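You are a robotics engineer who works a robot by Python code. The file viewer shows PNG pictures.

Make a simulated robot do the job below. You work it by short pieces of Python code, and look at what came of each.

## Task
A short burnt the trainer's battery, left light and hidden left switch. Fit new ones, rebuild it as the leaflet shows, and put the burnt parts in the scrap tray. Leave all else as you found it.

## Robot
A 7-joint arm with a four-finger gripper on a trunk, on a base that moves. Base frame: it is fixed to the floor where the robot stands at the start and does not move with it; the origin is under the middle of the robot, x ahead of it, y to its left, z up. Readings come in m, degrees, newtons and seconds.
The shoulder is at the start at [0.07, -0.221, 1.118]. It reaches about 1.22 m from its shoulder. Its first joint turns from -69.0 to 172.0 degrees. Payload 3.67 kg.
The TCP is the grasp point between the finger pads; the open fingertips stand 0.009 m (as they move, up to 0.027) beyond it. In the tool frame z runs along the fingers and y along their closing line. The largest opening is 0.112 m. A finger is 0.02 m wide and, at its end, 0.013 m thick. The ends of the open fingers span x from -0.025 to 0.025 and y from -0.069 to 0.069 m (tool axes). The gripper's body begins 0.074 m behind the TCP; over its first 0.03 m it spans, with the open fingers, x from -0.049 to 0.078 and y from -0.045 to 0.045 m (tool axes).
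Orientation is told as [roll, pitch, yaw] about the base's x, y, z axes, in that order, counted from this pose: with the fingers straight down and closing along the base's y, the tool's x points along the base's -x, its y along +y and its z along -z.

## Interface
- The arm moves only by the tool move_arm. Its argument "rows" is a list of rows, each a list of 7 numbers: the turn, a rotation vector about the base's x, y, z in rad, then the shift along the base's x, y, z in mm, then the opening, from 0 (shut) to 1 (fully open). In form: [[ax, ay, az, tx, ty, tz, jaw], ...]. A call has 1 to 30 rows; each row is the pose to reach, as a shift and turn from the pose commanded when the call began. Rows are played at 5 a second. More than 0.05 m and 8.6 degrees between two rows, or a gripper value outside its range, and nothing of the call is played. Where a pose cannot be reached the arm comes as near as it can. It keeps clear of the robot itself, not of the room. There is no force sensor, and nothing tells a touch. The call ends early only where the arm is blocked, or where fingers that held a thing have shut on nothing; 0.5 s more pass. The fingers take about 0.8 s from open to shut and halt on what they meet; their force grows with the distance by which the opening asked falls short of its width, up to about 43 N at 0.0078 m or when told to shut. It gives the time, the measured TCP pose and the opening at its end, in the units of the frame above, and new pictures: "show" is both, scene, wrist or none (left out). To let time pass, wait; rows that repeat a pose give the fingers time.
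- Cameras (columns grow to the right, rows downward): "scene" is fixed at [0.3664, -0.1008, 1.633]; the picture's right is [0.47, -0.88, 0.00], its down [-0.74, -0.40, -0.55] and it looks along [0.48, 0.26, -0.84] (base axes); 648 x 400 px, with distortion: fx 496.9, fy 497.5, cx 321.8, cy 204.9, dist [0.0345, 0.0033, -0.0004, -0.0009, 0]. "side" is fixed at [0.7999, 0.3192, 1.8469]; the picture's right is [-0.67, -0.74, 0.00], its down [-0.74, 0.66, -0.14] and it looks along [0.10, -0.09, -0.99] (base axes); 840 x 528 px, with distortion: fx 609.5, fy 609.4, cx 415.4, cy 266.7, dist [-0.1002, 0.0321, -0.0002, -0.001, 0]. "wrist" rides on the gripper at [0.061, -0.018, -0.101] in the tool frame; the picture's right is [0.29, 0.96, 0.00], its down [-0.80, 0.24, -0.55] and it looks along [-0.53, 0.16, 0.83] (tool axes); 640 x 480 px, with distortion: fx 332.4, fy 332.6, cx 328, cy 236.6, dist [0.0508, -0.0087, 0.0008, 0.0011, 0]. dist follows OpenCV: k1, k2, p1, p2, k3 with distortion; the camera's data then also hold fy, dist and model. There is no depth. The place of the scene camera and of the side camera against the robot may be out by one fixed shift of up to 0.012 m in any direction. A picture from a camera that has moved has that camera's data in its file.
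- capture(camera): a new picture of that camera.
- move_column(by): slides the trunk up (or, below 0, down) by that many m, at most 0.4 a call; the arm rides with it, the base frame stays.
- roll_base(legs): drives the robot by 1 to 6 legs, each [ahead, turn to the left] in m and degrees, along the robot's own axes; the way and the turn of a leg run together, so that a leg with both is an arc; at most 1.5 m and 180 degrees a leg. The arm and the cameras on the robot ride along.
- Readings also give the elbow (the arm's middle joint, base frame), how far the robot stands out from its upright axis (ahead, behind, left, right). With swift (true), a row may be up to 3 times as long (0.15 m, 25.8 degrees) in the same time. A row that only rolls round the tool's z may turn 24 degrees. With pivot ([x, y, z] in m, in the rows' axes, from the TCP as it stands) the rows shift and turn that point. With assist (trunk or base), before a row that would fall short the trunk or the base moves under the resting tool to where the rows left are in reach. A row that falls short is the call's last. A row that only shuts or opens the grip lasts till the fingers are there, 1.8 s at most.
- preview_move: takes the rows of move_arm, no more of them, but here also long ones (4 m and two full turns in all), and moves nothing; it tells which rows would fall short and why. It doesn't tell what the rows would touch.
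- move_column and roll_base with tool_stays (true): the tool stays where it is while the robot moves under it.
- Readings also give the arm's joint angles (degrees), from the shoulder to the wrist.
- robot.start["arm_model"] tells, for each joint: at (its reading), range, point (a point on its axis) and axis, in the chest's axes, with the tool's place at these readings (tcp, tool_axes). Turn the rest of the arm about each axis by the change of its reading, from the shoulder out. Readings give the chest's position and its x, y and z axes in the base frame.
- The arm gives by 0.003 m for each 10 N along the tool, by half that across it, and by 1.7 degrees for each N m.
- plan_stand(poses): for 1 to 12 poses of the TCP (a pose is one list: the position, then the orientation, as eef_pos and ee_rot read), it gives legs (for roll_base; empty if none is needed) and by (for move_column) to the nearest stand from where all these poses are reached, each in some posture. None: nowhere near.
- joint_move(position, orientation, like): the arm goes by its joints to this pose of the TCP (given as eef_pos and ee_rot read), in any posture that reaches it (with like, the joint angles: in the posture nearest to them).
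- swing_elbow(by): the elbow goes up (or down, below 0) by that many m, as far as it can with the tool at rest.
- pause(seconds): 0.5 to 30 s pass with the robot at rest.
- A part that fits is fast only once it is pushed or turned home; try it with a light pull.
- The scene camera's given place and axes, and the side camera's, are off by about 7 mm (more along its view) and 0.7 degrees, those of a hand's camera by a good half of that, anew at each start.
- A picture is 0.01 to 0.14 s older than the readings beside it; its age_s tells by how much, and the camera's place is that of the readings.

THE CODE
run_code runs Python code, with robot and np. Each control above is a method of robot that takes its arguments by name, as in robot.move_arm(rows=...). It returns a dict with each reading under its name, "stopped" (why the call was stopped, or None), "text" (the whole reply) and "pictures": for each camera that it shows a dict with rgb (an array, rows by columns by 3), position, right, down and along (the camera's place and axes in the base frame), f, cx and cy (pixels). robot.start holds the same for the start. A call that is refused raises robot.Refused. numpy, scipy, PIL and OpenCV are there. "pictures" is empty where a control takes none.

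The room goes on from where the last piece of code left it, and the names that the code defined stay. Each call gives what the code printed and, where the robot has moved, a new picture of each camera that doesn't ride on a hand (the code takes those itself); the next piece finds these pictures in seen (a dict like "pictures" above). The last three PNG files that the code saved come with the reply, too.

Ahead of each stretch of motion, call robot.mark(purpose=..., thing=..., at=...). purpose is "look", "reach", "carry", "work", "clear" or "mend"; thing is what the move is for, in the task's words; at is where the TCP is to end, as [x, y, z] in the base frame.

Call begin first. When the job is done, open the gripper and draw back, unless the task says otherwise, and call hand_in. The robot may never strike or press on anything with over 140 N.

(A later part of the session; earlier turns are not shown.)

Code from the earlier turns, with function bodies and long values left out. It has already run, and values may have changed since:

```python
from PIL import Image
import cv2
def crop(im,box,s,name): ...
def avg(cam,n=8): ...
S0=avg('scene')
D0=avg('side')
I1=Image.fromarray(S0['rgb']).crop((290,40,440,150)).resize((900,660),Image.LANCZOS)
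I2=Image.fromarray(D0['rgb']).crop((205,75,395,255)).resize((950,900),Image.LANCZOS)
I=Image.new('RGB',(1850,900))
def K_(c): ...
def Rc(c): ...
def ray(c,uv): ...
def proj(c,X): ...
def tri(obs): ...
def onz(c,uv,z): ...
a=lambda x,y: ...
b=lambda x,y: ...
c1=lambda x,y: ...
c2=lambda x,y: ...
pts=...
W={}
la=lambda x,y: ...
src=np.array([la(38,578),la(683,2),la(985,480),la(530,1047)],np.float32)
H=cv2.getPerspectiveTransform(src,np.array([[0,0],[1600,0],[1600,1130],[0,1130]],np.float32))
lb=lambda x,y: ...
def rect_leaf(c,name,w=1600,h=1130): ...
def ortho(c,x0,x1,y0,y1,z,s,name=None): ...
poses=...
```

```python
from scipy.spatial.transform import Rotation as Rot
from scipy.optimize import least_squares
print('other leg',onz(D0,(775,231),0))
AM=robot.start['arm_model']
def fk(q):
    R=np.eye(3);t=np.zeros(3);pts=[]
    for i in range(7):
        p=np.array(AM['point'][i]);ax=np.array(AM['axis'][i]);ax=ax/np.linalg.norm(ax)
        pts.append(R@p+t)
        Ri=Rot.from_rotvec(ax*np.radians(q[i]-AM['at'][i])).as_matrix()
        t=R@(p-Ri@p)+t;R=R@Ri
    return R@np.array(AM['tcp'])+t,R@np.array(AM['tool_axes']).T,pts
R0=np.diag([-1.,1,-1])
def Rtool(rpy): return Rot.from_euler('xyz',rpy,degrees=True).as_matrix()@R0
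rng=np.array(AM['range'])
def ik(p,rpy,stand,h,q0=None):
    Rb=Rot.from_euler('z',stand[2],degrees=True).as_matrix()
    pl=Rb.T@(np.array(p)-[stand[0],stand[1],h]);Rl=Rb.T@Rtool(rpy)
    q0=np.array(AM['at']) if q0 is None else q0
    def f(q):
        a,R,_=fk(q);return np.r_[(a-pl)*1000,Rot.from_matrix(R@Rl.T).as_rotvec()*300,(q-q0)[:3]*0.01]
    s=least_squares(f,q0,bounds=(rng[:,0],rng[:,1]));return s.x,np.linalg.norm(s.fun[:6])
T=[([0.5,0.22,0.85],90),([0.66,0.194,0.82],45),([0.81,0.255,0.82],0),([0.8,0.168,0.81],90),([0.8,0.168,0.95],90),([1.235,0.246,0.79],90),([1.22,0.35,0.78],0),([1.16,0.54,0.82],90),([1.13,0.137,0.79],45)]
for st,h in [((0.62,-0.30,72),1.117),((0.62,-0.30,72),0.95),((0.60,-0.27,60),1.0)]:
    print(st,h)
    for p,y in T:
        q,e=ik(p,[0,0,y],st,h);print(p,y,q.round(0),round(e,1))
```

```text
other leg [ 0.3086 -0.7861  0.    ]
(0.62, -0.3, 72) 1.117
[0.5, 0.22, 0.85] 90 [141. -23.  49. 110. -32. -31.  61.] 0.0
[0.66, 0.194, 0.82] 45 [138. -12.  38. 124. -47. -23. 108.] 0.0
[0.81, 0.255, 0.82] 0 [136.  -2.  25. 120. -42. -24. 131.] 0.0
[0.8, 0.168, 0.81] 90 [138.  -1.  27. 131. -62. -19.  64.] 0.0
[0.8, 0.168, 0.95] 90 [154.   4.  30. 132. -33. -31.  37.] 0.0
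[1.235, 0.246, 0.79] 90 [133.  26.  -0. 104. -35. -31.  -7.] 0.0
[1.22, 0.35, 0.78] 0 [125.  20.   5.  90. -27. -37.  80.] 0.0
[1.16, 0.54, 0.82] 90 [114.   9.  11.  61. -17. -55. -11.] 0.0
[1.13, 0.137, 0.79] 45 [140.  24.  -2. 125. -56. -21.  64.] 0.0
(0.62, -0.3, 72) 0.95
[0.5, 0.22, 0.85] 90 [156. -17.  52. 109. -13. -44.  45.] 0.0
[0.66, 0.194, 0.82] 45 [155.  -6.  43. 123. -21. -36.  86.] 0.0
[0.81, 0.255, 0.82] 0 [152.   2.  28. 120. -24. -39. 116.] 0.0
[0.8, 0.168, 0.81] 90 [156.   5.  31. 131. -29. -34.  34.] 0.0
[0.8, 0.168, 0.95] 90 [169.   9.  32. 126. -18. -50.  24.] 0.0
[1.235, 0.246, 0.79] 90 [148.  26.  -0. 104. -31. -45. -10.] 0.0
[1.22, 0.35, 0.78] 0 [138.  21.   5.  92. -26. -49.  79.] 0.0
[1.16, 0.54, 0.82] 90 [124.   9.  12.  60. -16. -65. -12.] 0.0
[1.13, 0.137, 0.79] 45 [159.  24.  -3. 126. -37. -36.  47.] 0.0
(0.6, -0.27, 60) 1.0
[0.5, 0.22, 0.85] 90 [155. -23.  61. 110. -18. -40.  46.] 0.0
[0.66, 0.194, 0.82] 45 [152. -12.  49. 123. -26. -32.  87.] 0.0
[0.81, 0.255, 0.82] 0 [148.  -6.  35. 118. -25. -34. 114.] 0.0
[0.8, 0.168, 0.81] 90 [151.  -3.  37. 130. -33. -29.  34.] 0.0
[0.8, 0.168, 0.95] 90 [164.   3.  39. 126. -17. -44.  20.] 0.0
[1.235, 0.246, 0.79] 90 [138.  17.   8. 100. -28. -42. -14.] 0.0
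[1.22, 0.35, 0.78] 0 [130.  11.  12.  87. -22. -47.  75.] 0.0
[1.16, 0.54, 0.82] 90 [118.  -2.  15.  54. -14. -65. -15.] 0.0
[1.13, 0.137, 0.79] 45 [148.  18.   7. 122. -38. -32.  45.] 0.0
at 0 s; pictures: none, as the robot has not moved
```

```python
from scipy.spatial.transform import Slerp
import pickle
OPEN=0.112
class St: pass
C=St(); C.p=np.array(robot.start['eef_pos'],float); C.R=Rtool([0,0,0]); C.w=OPEN; C.last=robot.start
def rep(r):
    C.last=r
    print('t',r['clock'],'pos',np.array(r['eef_pos']),'rot',r['ee_rot'],'open',r['opening'],'| d(mm)',((np.array(r['eef_pos'])-C.p)*1000).round(1),'stop',r['stopped'],'q',np.round(r['joint angles']))
def mkrows(ps,Rs,ws):
    return [[*map(float,Rot.from_matrix(R@C.R.T).as_rotvec()),*map(float,(p-C.p)*1000),float(np.clip(w/OPEN,0,1))] for p,R,w in zip(ps,Rs,ws)]
def play(ps,Rs,ws):
    r=robot.move_arm(rows=mkrows(ps,Rs,ws))
    C.p=np.array(ps[-1]);C.R=Rs[-1];C.w=ws[-1];rep(r)
    if r['stopped']: print(r['text'])
    return r
def plan(wps,v=0.04,av=7.5,blend=0.02,ease=True):
    # wps: (pos, rpy|None, width|None[, speed per row]); corners are rounded, ends eased
    P=[C.p];Rs=[C.R];Ws=[C.w];D=[]
    for w in wps:
        P.append(np.array(w[0],float));Rs.append(Rs[-1] if w[1] is None else (Rtool(w[1]) if np.ndim(w[1])==1 else w[1]));Ws.append(Ws[-1] if w[2] is None else w[2])
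        vv=w[3] if len(w)>3 else v
        D.append(max(np.linalg.norm(P[-1]-P[-2])/vv,np.degrees(Rot.from_matrix(Rs[-1]@Rs[-2].T).magnitude())/av,1e-3))
    T=np.r_[0,np.cumsum(D)];tot=T[-1]
    n=int(np.ceil(tot+(1.2 if ease and tot>1 else 0)))
    wt=np.ones(n)
    if ease and n>=3: wt[0]=0.45;wt[-1]=0.35
    s=np.cumsum(wt)/wt.sum()*tot;s[-1]=tot
    P=np.array(P);sl=Slerp(T,Rot.from_matrix(np.array(Rs)))
    ps=np.stack([np.interp(s,T,P[:,i]) for i in range(3)],1)
    return list(ps),list(sl(np.clip(s,0,tot)).as_matrix()),list(np.interp(s,T,Ws))
def go(wps,**k):
    ps,Rs,ws=plan(wps,**k)
    assert len(ps)<=30,len(ps)
    return play(ps,Rs,ws)
def grip(w): return play([C.p],[C.R],[w])
def sync(r):
    C.p=np.array(r['eef_pos'],float);C.R=Rtool(r['ee_rot']);rep(r)
def sim(legs):
    x=y=h=0
    for d,t in legs:
        for i in range(100):
            h+=t/200;x+=d/100*np.cos(np.radians(h));y+=d/100*np.sin(np.radians(h));h+=t/200
        print(round(x,3),round(y,3),round(h))
legs=[[0,-40],[0.43,0],[0.25,40],[0.07,78]]
sim(legs); print('shelf',onz(D0,(595,40),0))
robot.mark(purpose='reach',thing='burnt battery',at=[0.80,0.15,0.98])
go([([0.48,-0.09,0.98],[0,0,12],0.06)])
r=robot.move_column(by=-0.15,tool_stays=True);rep(r)
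r=robot.roll_base(legs=legs);print(r['text']);sync(r)
w0=avg('wrist',4);Image.fromarray(w0['rgb']).rotate(180).resize((1280,960),Image.LANCZOS).save('a.png')
print({k:v for k,v in r['pictures']['scene'].items() if k!='rgb'})
```

```text
0.0 0.0 -40
0.329 -0.276 -40
0.56 -0.36 0
0.61 -0.319 78
shelf [ 1.1575 -0.8027  0.    ]
t 1.9 pos [ 0.4789 -0.0917  0.9792] rot [-0.2, 0.0, 11.9] open 0.0597 | d(mm) [-1.1 -1.7 -0.8] stop None q [161.   8.  24. 137. -29. -32.  34.]
t 4.7 pos [ 0.4791 -0.0901  0.9788] rot [0.1, 0.0, 12.0] open 0.0597 | d(mm) [-0.9 -0.1 -1.2] stop None q [170.  20.  32. 130. -28. -55.  36.]
clock: 14.4
eef_pos: [0.8035, 0.1289, 0.9802]
ee_rot: [0.0, 0.1, 89.3]
opening: 0.0597
joint angles: [169.6, 20.6, 32.5, 130.0, -28.2, -55.5, 35.9]
elbow: [1.0291, -0.22, 1.4454]
trunk travel left (down, up): [-0.415, 0.425]
robot x, y, heading: [0.6096, -0.3161, 77.3]
stands out: [0.548, 0.28, 0.3, 0.476]
chest position: [0.6085, -0.3189, 0.9674]
chest axes: [[0.2226, 0.9749, 0.0004], [-0.9749, 0.2226, 0.0007], [0.0006, -0.0005, 1.0]]
t 14.4 pos [0.8035 0.1289 0.9802] rot [0.0, 0.1, 89.3] open 0.0597 | d(mm) [0. 0. 0.] stop None q [170.  21.  32. 130. -28. -56.  36.]
{'position': array([ 0.3664, -0.1008,  1.633 ]), 'right': array([ 0.4745, -0.8803,  0.    ]), 'down': array([-0.7368, -0.3971, -0.5472]), 'along': array([ 0.4817,  0.2596, -0.837 ]), 'f': 496.9, 'cx': 321.8, 'cy': 204.9, 'fy': 497.5, 'dist': array([ 0.0345,  0.0033, -0.0004, -0.0009,  0.    ]), 'model': 'radial', 'age_s': 0.054}
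at 14 s; pictures: scene, side, a.png
```

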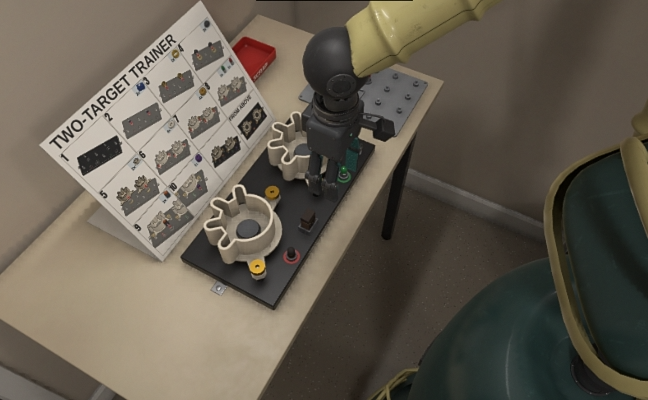

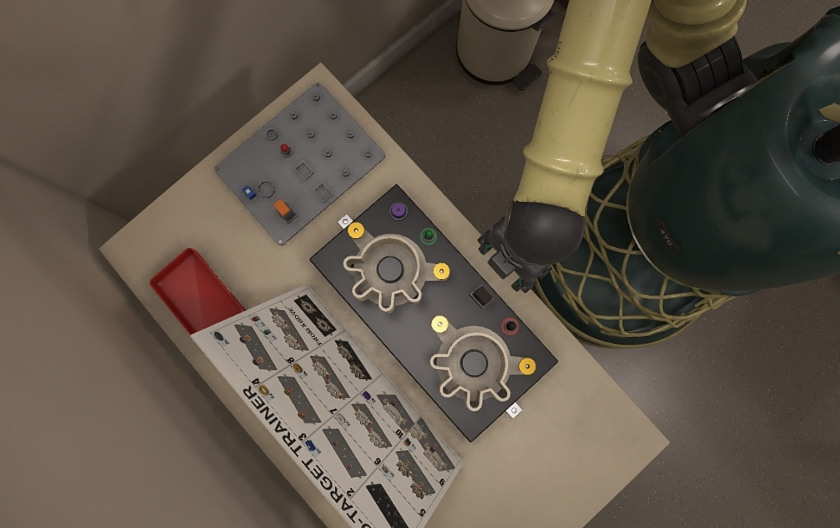

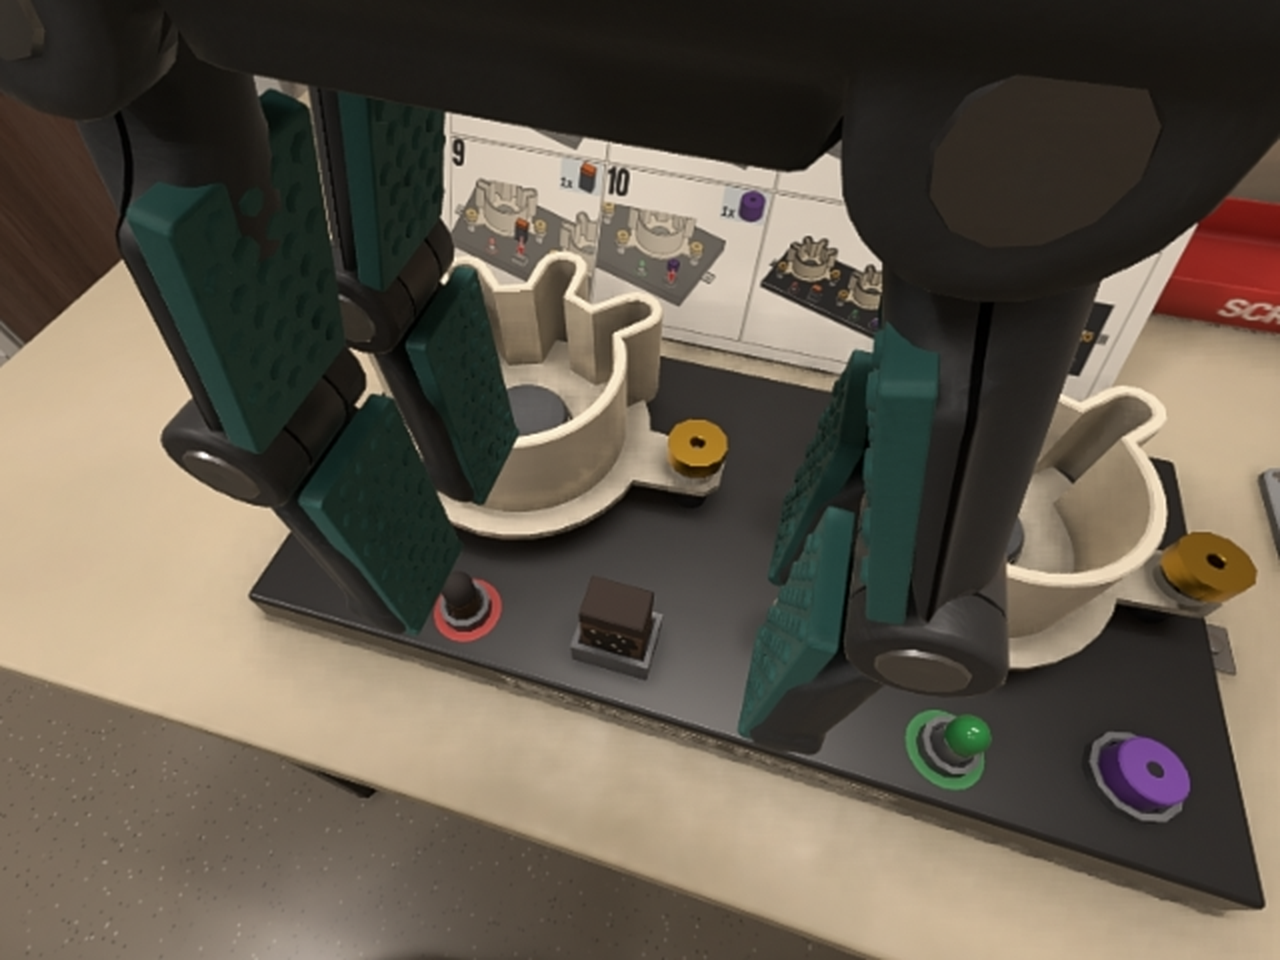

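```python
from PIL import ImageDraw
def flip(c):
    d=dict(c);d['rgb']=np.ascontiguousarray(c['rgb'][::-1,::-1]);d['right']=-np.array(c['right']);d['down']=-np.array(c['down'])
    d['cx']=639-c['cx'];d['cy']=479-c['cy'];k=np.array(c['dist'],float);k[2:4]*=-1;d['dist']=k;return d
PIC={'S0':S0,'D0':D0}
def wshot(name,n=5):
    c=flip(avg('wrist',n));c['tp']=np.array(C.last['eef_pos'],float);c['tR']=Rtool(C.last['ee_rot']);c['op']=C.last['opening'];c['wrist']=True;c['cmd']=(C.p.copy(),C.R.copy());c['q']=C.last['joint angles'];PIC[name]=c;return c
def zoom(c,box,s=None,name=None,marks=(),lines=(),step=None,gain=1.0):
    box=[int(round(x)) for x in box]
    if s is None: s=max(1,int(1100/max(box[2]-box[0],box[3]-box[1])))
    im=c['rgb']
    if gain!=1: im=(255*(im/255.)**(1/gain)).astype(np.uint8)
    I=Image.fromarray(im).crop(box);I=I.resize((I.width*s,I.height*s),Image.BICUBIC);d=ImageDraw.Draw(I)
    f=lambda p:((p[0]-box[0]+.5)*s,(p[1]-box[1]+.5)*s)
    step=step or (10 if s>=5 else 20 if s>=3 else 50)
    for x in range(-(-box[0]//step)*step,box[2],step):
        u=f((x,0))[0];d.line([u,0,u,8],fill='cyan');d.text((u+2,8),str(x),fill='cyan')
    for y in range(-(-box[1]//step)*step,box[3],step):
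        v=f((0,y))[1];d.line([0,v,8,v],fill='cyan');d.text((10,v-5),str(y),fill='cyan')
    for m in marks:
        u,v=f(m);d.ellipse([u-1.5,v-1.5,u+1.5,v+1.5],fill='magenta')
    for L in lines:
        d.line([f(p) for p in L],fill='lime',width=1)
    if name: I.save(name)
    return I
def unz(box,s): return lambda x,y:(box[0]+x/s-.5,box[1]+y/s-.5)
def tile(ims,name,cols=2):
    w=max(i.width for i in ims);h=max(i.height for i in ims);rows=-(-len(ims)//cols)
    I=Image.new('RGB',(w*cols,h*rows))
    for k,i in enumerate(ims): I.paste(i,((k%cols)*w,(k//cols)*h))
    I.save(name)
c=wshot('w0')
print('cam in tool',c['tR'].T@(c['position']-c['tp']),'\n',c['tR'].T@Rc(c))
c0=flip(robot.start['pictures']['wrist']);print(Rtool(robot.start['ee_rot']).T@(c0['position']-np.array(robot.start['eef_pos'])),'\n',Rtool(robot.start['ee_rot']).T@Rc(c0))
zoom(c,(120,120,380,360),5,'a.png',gain=1.5)
zoom(c,(360,160,640,470),4,'b.png',gain=1.5)
zoom(c0,(0,40,640,420),2,'c.png',gain=1.5)
```

```text
cam in tool [ 0.0613 -0.0184 -0.1017] 
 [[-0.2867  0.7968 -0.5319]
 [-0.958  -0.2382  0.1596]
 [ 0.0005  0.5553  0.8317]]
[ 0.0615 -0.0175 -0.1019] 
 [[-0.2894  0.7963 -0.5312]
 [-0.9572 -0.2417  0.1591]
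 [-0.0017  0.5545  0.8322]]
at 14 s; pictures: a.png, b.png, c.png
```

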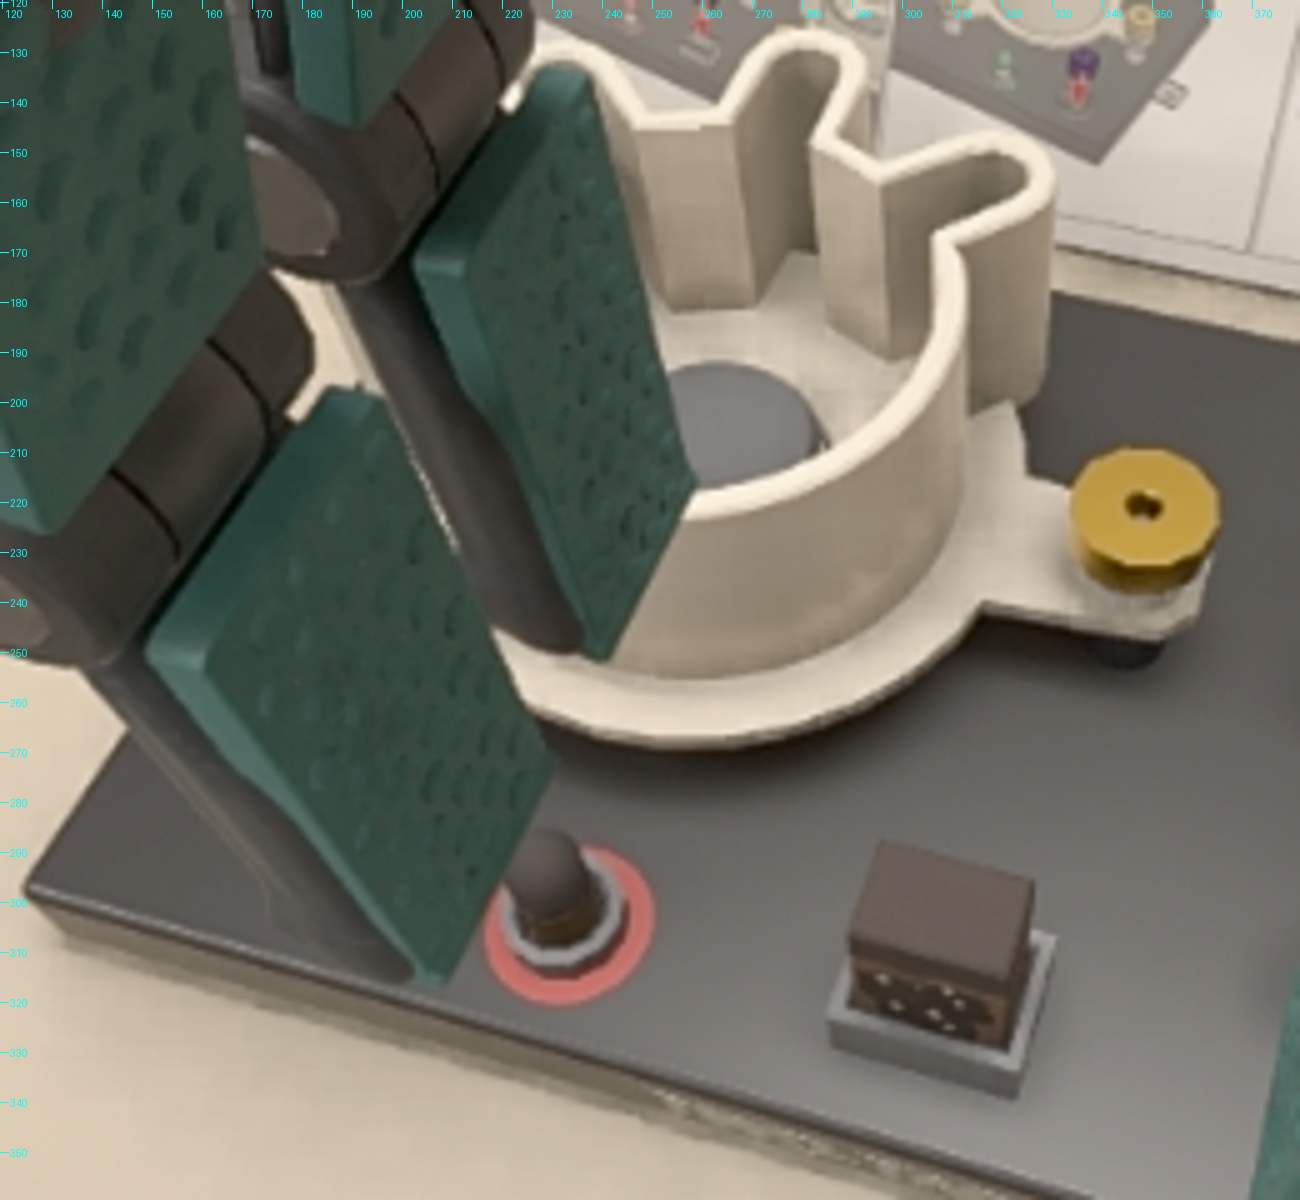

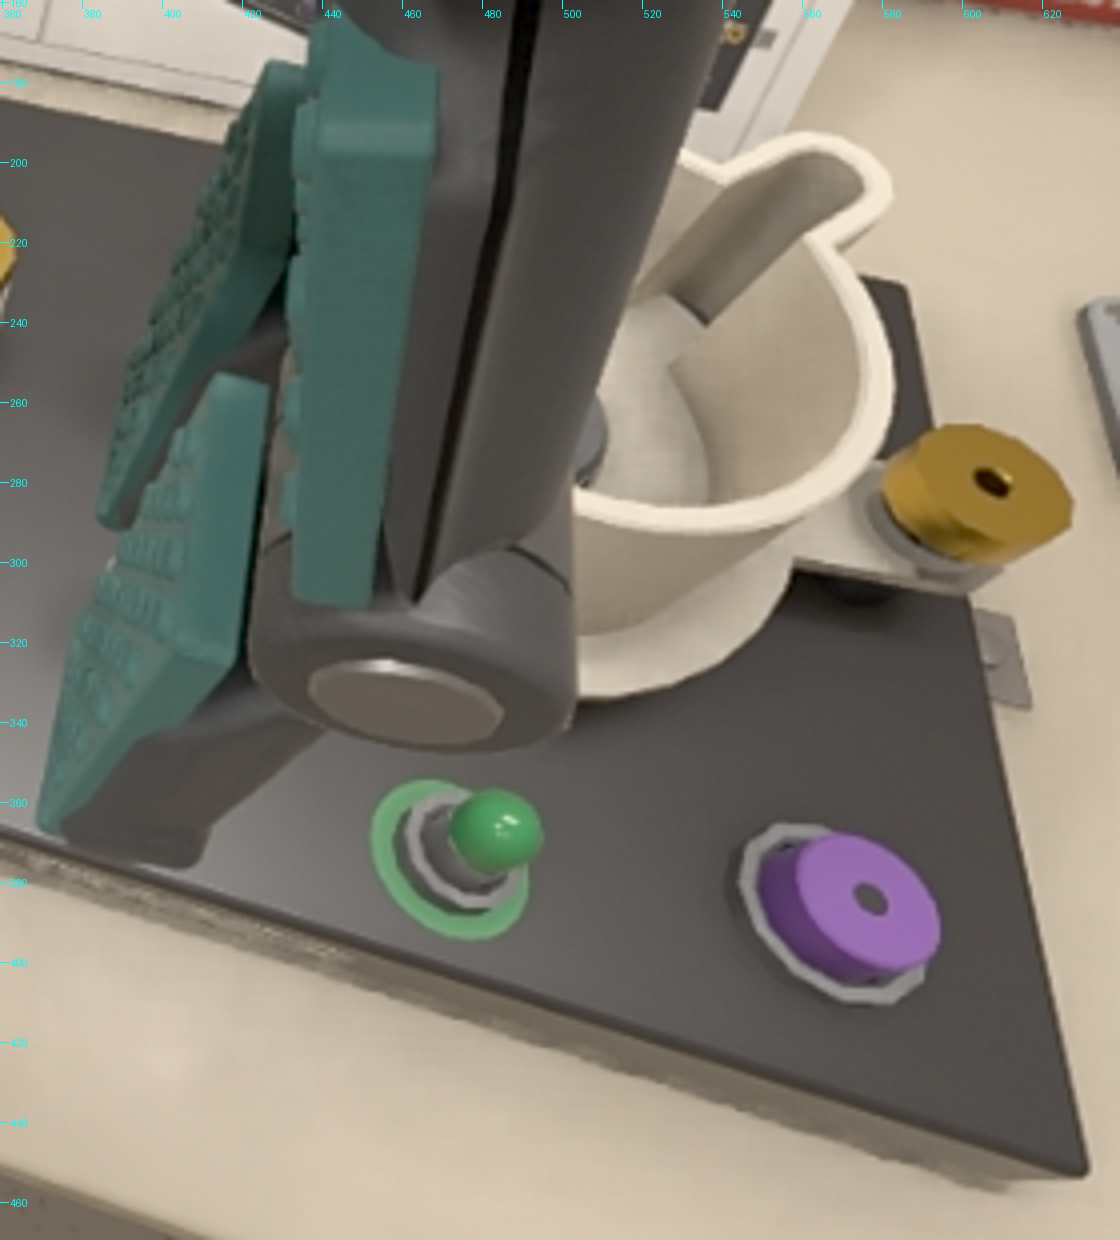

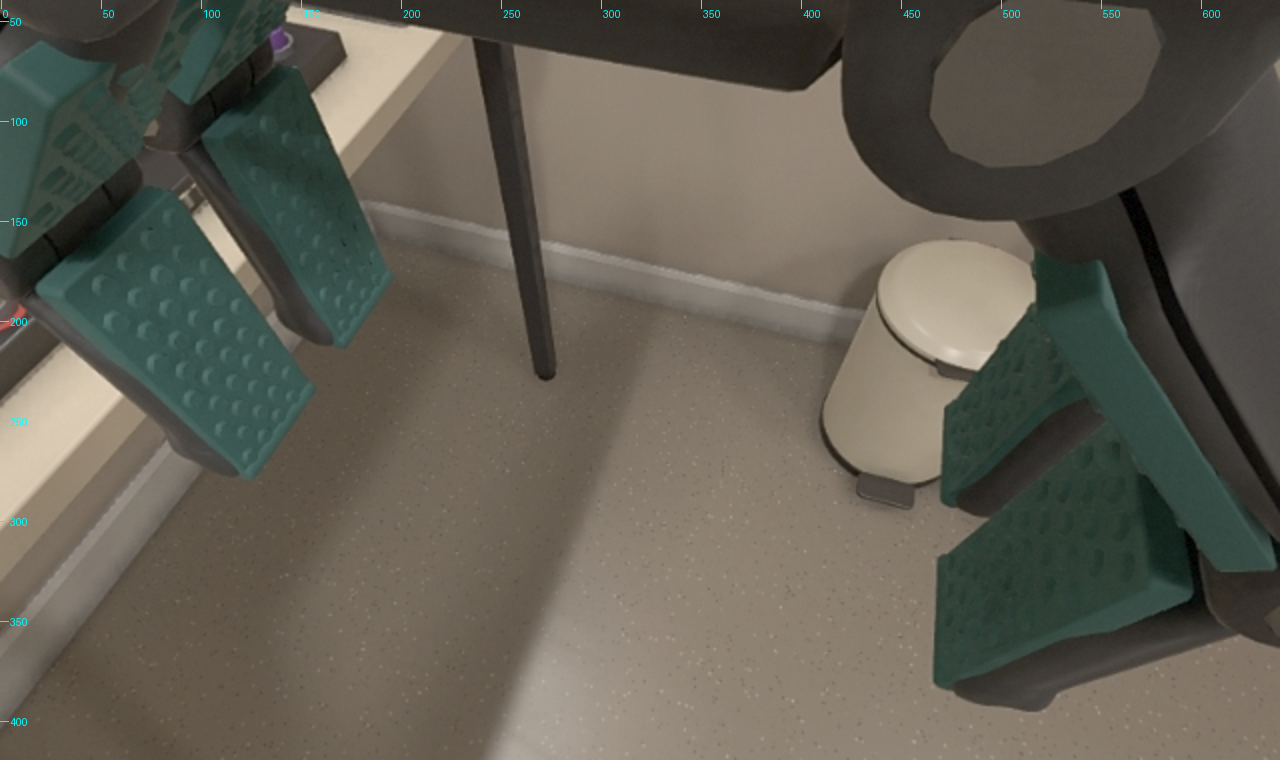

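```python
c0.update(tp=np.array(robot.start['eef_pos'],float),tR=Rtool(robot.start['ee_rot']),op=0.1121,wrist=True);PIC['ws']=c0
OBS=[]  # (pic,name,uv,sigma)
for k,(u,v) in pts.items():
    sg=0.4 if k in('nutL1','nutL2','nutR1','nutR2','btnL','purple','newsw','p1','p2','p3','p4','cFL','cFR','cBL','newbat','bat') else 1.2
    OBS+= [('S0',k,u,sg),('D0',k,v,sg)]
za=unz((120,120),5);zb=unz((360,160),4);zc=unz((0,40),2)
OBS+=[('w0','nutL2',za(1144,506),.4),('w0','nutR2',zb(992,483),.4),('w0','purple',zb(870,899),.4),('w0','cFL',za(22,886),.6),('w0','cFR',zb(1090,1175),.6),('w0','bat',za(941,907),.6)]
FING=[]  # (pic, xsign*, inner/outer, ysign, uv)
def addf(pic,left,right):
    for ys,L in((1,left),(-1,right)):
        for (xs,o),uv in zip([(1,1),(1,0),(-1,0),(-1,1)],L):
            if uv is not None: FING.append((pic,xs,o,ys,uv))
addf('w0',[za(444,987),za(557,766),za(607,660),za(698,484)],[zb(37,828),None,zb(98,520),None])
addf('ws',[zc(250,479),zc(315,388),zc(344,347),zc(392,276)],[zc(934,685),zc(938,557),zc(941,503),zc(945,408)])
def mount():
    L=[c for c in PIC.values() if c.get('wrist')]
    return np.mean([c['tR'].T@(c['position']-c['tp']) for c in L],0),Rot.from_matrix(np.array([c['tR'].T@Rc(c) for c in L])).mean().as_matrix()
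def toolpose(c):
    t,R=MNT;Rt=Rc(c)@R.T;return np.array(c['position'])-Rt@t,Rt
def corr(c,x):
    R=Rc(c);d=dict(c);d['position']=np.array(c['position'])+R@x[:3]/1000;R2=R@Rot.from_rotvec(np.radians(x[3:6])).as_matrix()
    d['right'],d['down'],d['along']=R2.T;return d
CAL={'w':np.zeros(6),'S':np.zeros(6),'D':np.zeros(6)}
def cam(n): return corr(PIC[n],CAL[n[0]])
LEVEL=[('nutL1','nutL2','nutR1','nutR2'),('cFL','cFR','cBL'),('p1','p2','p3','p4')]
def BA(show=True):
    global MNT,ZT,FP
    MNT=mount()
    names=sorted({o[1] for o in OBS});fp=sorted({f[0] for f in FING})
    for n in names:
        if n not in W:
            ob=[(cam(o[0]),o[2]) for o in OBS if o[1]==n];W[n]=tri(ob)[0] if len(ob)>1 else onz(*ob[0],0.78)
    idx={n:i for i,n in enumerate(names)}
    G={p:[o for o in OBS if o[0]==p] for p in sorted({o[0] for o in OBS})}
    x0=np.r_[CAL['w'],CAL['S'],CAL['D'],25,5,0,[20]*len(fp),np.concatenate([W[n] for n in names])*1000]
    TP={p:toolpose(PIC[p]) for p in fp}
    def f(x,det=False):
        cal={'w':x[:6],'S':x[6:12],'D':x[12:18]};X=x[21+len(fp):].reshape(-1,3)/1000;res=[];dd={}
        for p,L in G.items():
            e=proj(corr(PIC[p],cal[p[0]]),X[[idx[o[1]] for o in L]]).reshape(-1,2)-np.array([o[2] for o in L]);dd[p]={o[1]:ee.round(1) for o,ee in zip(L,e) if np.linalg.norm(ee)>2*o[3]}
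            res.append((e/np.array([o[3] for o in L])[:,None]).ravel())
        for i,p in enumerate(fp):
            L=[q for q in FING if q[0]==p];tp,tR=TP[p]
            Y=np.array([[q[1]*(x[18] if q[2] else x[19]),q[3]*(PIC[p]['op']*500+x[20]),x[21+i]] for q in L])/1000
            e=proj(corr(PIC[p],cal['w']),tp+Y@tR.T).reshape(-1,2)-np.array([q[4] for q in L]);res.append(e.ravel()/1.0);dd['f'+p]=np.abs(e).max().round(1)
        for g in LEVEL:
            z=X[[idx[n] for n in g if n in idx],2];res.append((z-z.mean())/0.0002)
        res+=[x[:3]/3,x[3:6]/0.35,x[6:9]/10,x[9:12]/0.6,x[12:15]/10,x[15:18]/0.6,[(x[18]-24.7)/0.7,(x[19]-5.3)/0.7,x[20]/0.7]]
        return dd if det else np.concatenate(res)
    s=least_squares(f,x0,loss='soft_l1',f_scale=2);x=s.x
    CAL.update(w=x[:6],S=x[6:12],D=x[12:18]);FP=x[18:21];ZT={PIC[p]['op']:round(x[21+i],1) for i,p in enumerate(fp)}
    for n,X in zip(names,x[21+len(fp):].reshape(-1,3)/1000): W[n]=X
    sd=np.sqrt(np.diag(np.linalg.pinv(s.jac.T@s.jac)))
    print('cal',{k:v.round(2) for k,v in CAL.items()},'sd',sd[:6].round(2),'fing',FP.round(2),ZT,'cost',round(s.cost,1),len(s.fun)-len(x))
    print({k:v for k,v in f(x,True).items() if not(isinstance(v,dict) and not v)})
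    if show:
        for n in (names if show is True else show): print(n,W[n],sd[21+len(fp):].reshape(-1,3)[idx[n]].round(1))
BA()
```

```text
cal {'w': array([ 2.4 , -2.48,  1.76,  0.12, -0.03, -0.27]), 'S': array([-14.8 ,  -4.08,   7.24,  -0.02,  -0.01,   0.15]), 'D': array([-0.32,  1.84, -5.44, -0.19,  0.07,  0.13])} sd [0.55 1.85 2.66 0.28 0.22 0.11] fing [24.88  5.12  0.27] {0.0597: np.float64(16.6), 0.1121: np.float64(0.7)} cost 9.2 73
{'fw0': np.float64(0.6), 'fws': np.float64(0.7)}
bat [0.7899 0.1759 0.8333] [0.8 1.5 4.9]
btnL [0.7165 0.2625 0.826 ] [1.5 2.3 5.1]
burntL [0.7194 0.1724 0.8138] [2.2 2.2 6.9]
cBL [0.6199 0.3553 0.7912] [2.4 3.3 5.2]
cFL [0.6183 0.1502 0.7912] [2.4 1.5 5.2]
cFR [1.0403 0.1476 0.7912] [2.7 1.4 5.2]
f1 [0.7696 0.3139 0.8662] [2.  3.2 6.4]
f4 [0.6429 0.2637 0.8653] [2.6 2.8 6.3]
green [0.931  0.1701 0.8186] [2.7 2.2 7.1]
newbat [1.1364 0.3277 0.8219] [3.8 3.  5.5]
newled [1.2245 0.253  0.8035] [5.9 3.  8. ]
newsw [1.211  0.3544 0.7923] [4.8 3.4 6. ]
nutL1 [0.6544 0.2014 0.8367] [2.  1.8 4.8]
nutL2 [0.8036 0.2616 0.8367] [0.8 2.3 4.8]
nutR1 [0.867  0.1996 0.8367] [1.1 1.8 4.8]
nutR2 [1.0159 0.26   0.8367] [2.3 2.3 4.8]
p1 [1.2892 0.3696 0.7765] [5.6 3.6 5.8]
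p2 [1.2867 0.1265 0.7765] [5.5 1.8 5.8]
p3 [1.1023 0.1281 0.7765] [3.4 1.5 5.8]
p4 [1.105  0.371  0.7765] [3.5 3.5 5.8]
peg1 [1.1221 0.1451 0.7858] [4.8 2.3 7.9]
peg2 [1.1213 0.1998 0.7882] [4.7 2.5 7.9]
purple [0.9994 0.1791 0.8095] [2.3 1.6 5.2]
screwL [0.606  0.2632 0.7751] [2.9 2.9 7.3]
at 14 s; pictures: none, as the robot has not moved
```

```python
robot.mark(purpose='reach',thing='burnt battery',at=[0.790,0.176,0.835])
go([([0.795,0.162,0.935],[0,0,45],0.05)])
c=wshot('w1');zoom(c,(0,0,640,480),2,'a.png',gain=1.3,marks=[proj(cam('w1'),W[k]) for k in('nutL1','nutL2','nutR1','nutR2','purple','bat','cFL','cFR','btnL','p2','p3','p4','newsw')])
go([([0.790,0.174,0.89],[0,0,0],0.04)])
c=wshot('w2');zoom(c,(0,0,640,480),2,'b.png',gain=1.3,marks=[proj(cam('w2'),W[k]) for k in('nutL1','nutL2','nutR1','nutR2','purple','bat','cFL','cFR','btnL','p2','p3','p4','newsw')])
```

```text
t 16.3 pos [0.7948 0.1611 0.9341] rot [-0.1, 0.0, 44.9] open 0.0508 | d(mm) [-0.2 -0.9 -0.9] stop None q [163.  18.  33. 129. -32. -51.  83.]
t 18.3 pos [0.7888 0.174  0.8899] rot [-0.1, 0.0, -0.2] open 0.0415 | d(mm) [-1.2  0.  -0.1] stop None q [164.   5.  24. 129. -18. -40. 113.]
at 18 s; pictures: scene, side, a.png, b.png
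```

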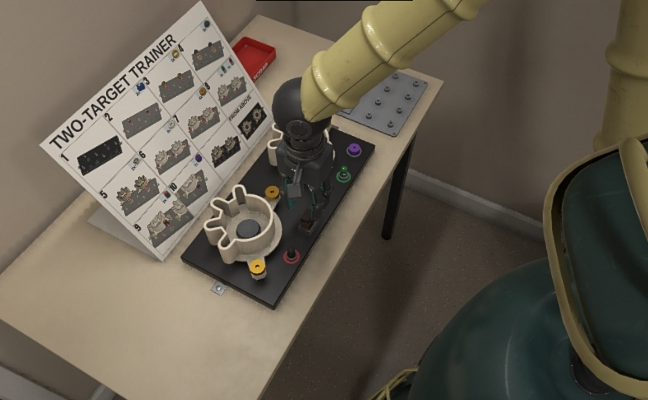

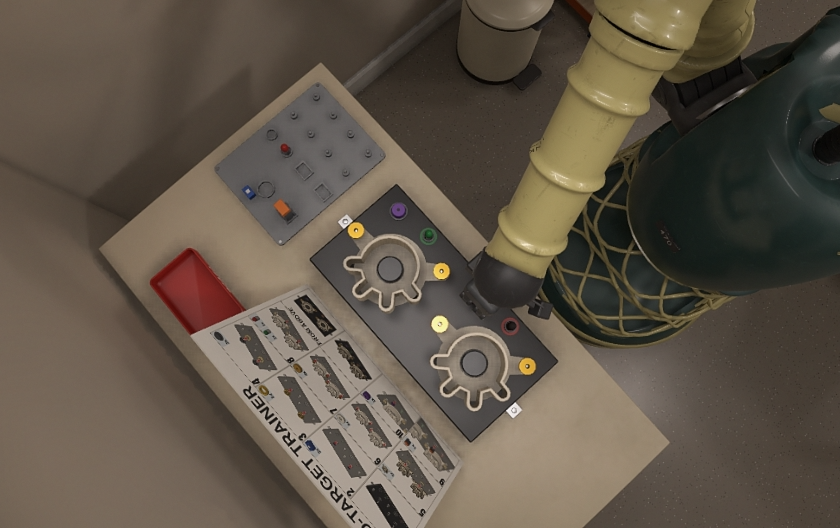

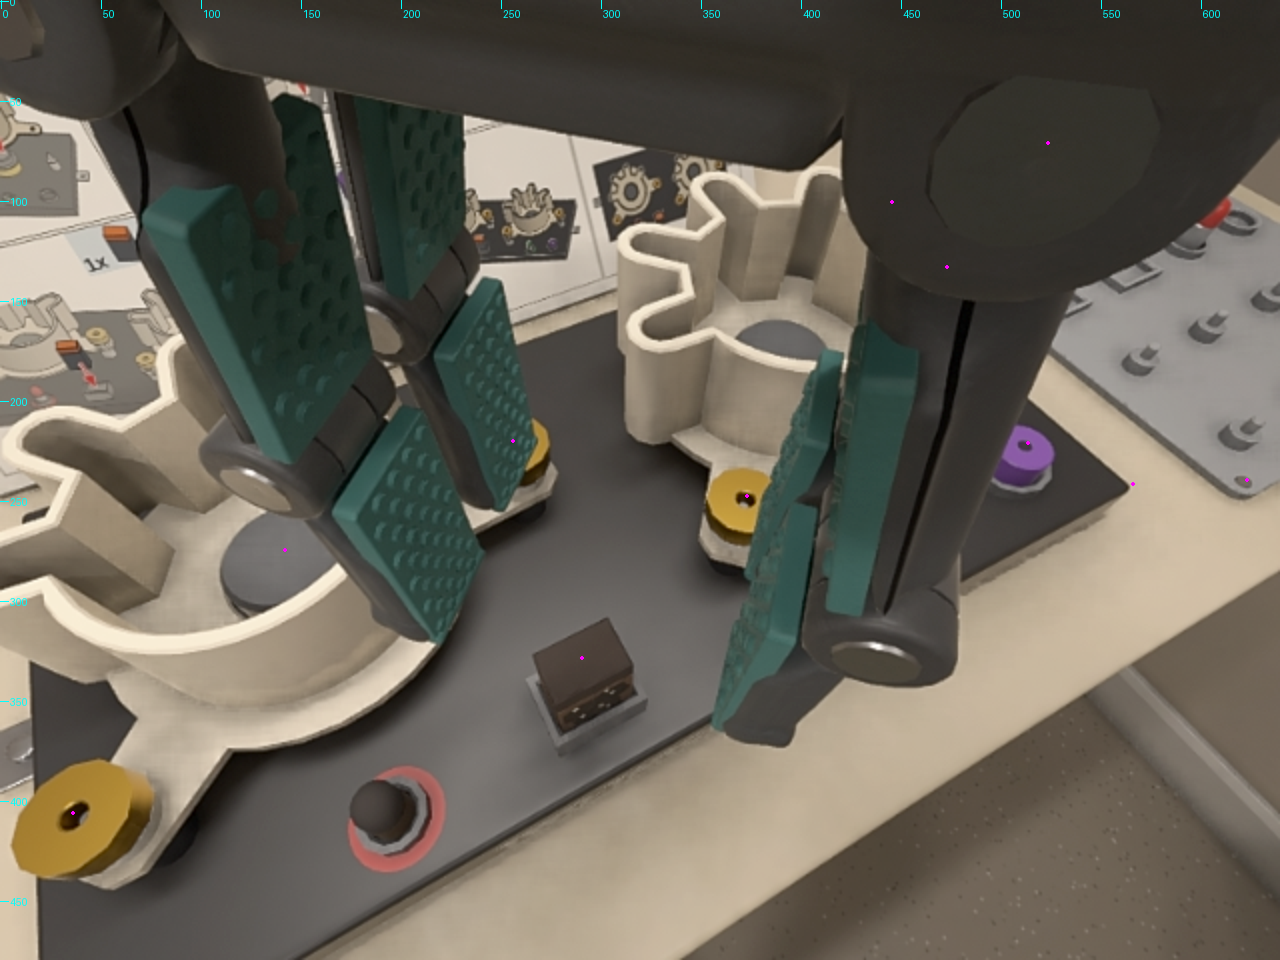

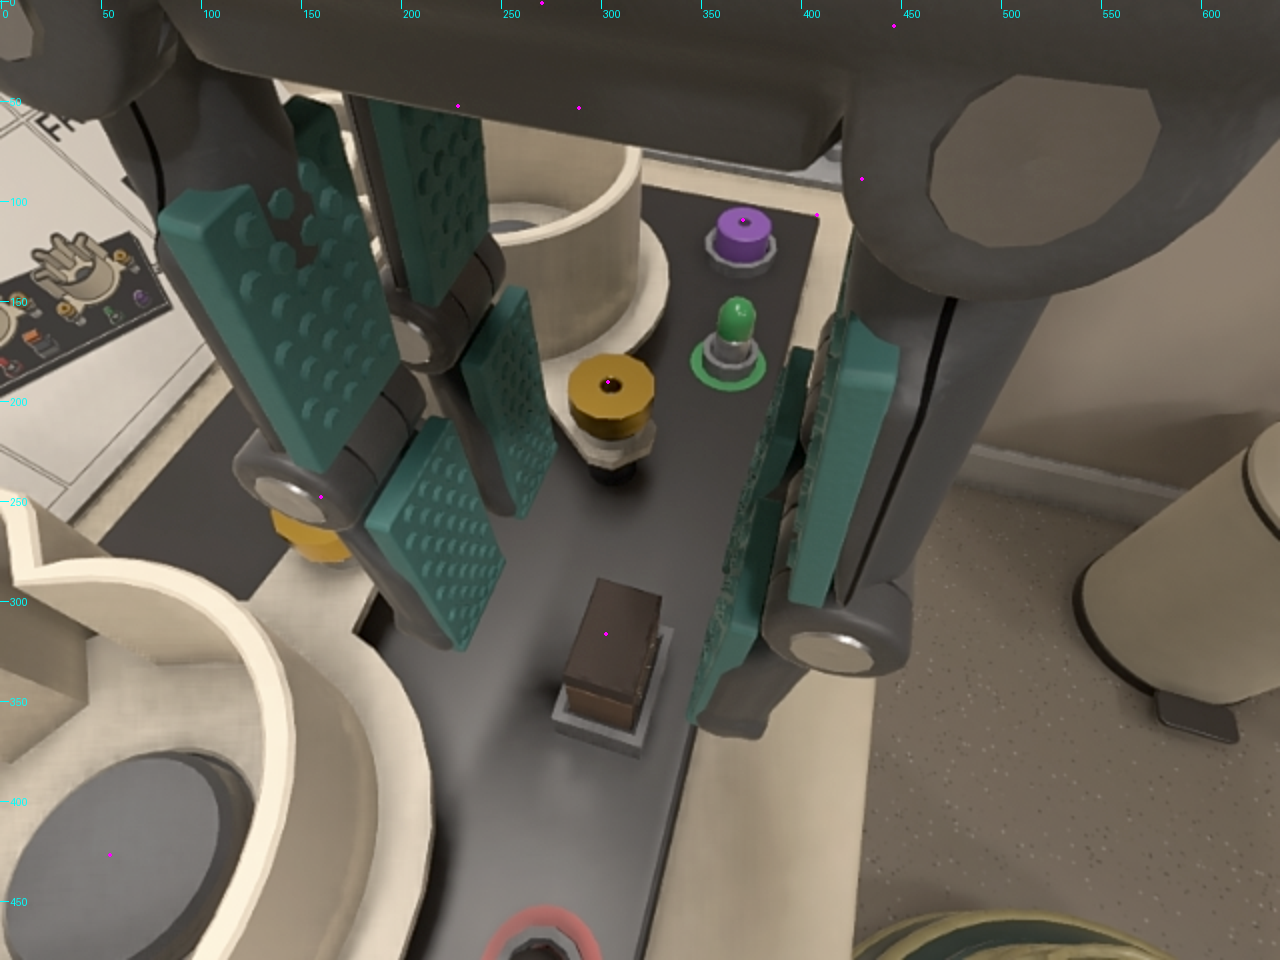

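```python
def panel(items,name,cols=3,half=40,s=6,gain=1.4):
    # items: (pic, centre uv); returns a function from panel px to (pic,uv)
    ims=[];boxes=[]
    for it in items:
        p,uv=it[:2]
        b0=[int(round(uv[0]))-half,int(round(uv[1]))-half];boxes.append(b0)
        I=zoom(PIC[p],(*b0,b0[0]+2*half,b0[1]+2*half),s,gain=gain,step=1000,marks=it[2] if len(it)>2 else (),lines=it[3] if len(it)>3 else ());ImageDraw.Draw(I).text((3,3),p,fill='cyan');ims.append(I)
    tile(ims,name,cols);n=2*half*s
    def g(x,y):
        k=int(y//n)*cols+int(x//n);return items[k][0],(boxes[k][0]+(x%n)/s-.5,boxes[k][1]+(y%n)/s-.5)
    return g
g1=panel([('w0',(308,312)),('w1',(294,342)),('w2',(306,333)),('w0',(233,303)),('w1',(198,409)),('w1',(42,410))],'a.png',half=48,s=6)
g2=panel([('w1',(373,250)),('w1',(535,232)),('w1',(598,205)),('w2',(305,198)),('w2',(385,118)),('w2',(364,172))],'b.png',half=48,s=6)
g3=panel([('w1',(240,272)),('w1',(375,325)),('w2',(250,275)),('w2',(360,325))],'c.png',cols=2,half=60,s=6)
```

```text
at 18 s; pictures: a.png, b.png, c.png
```

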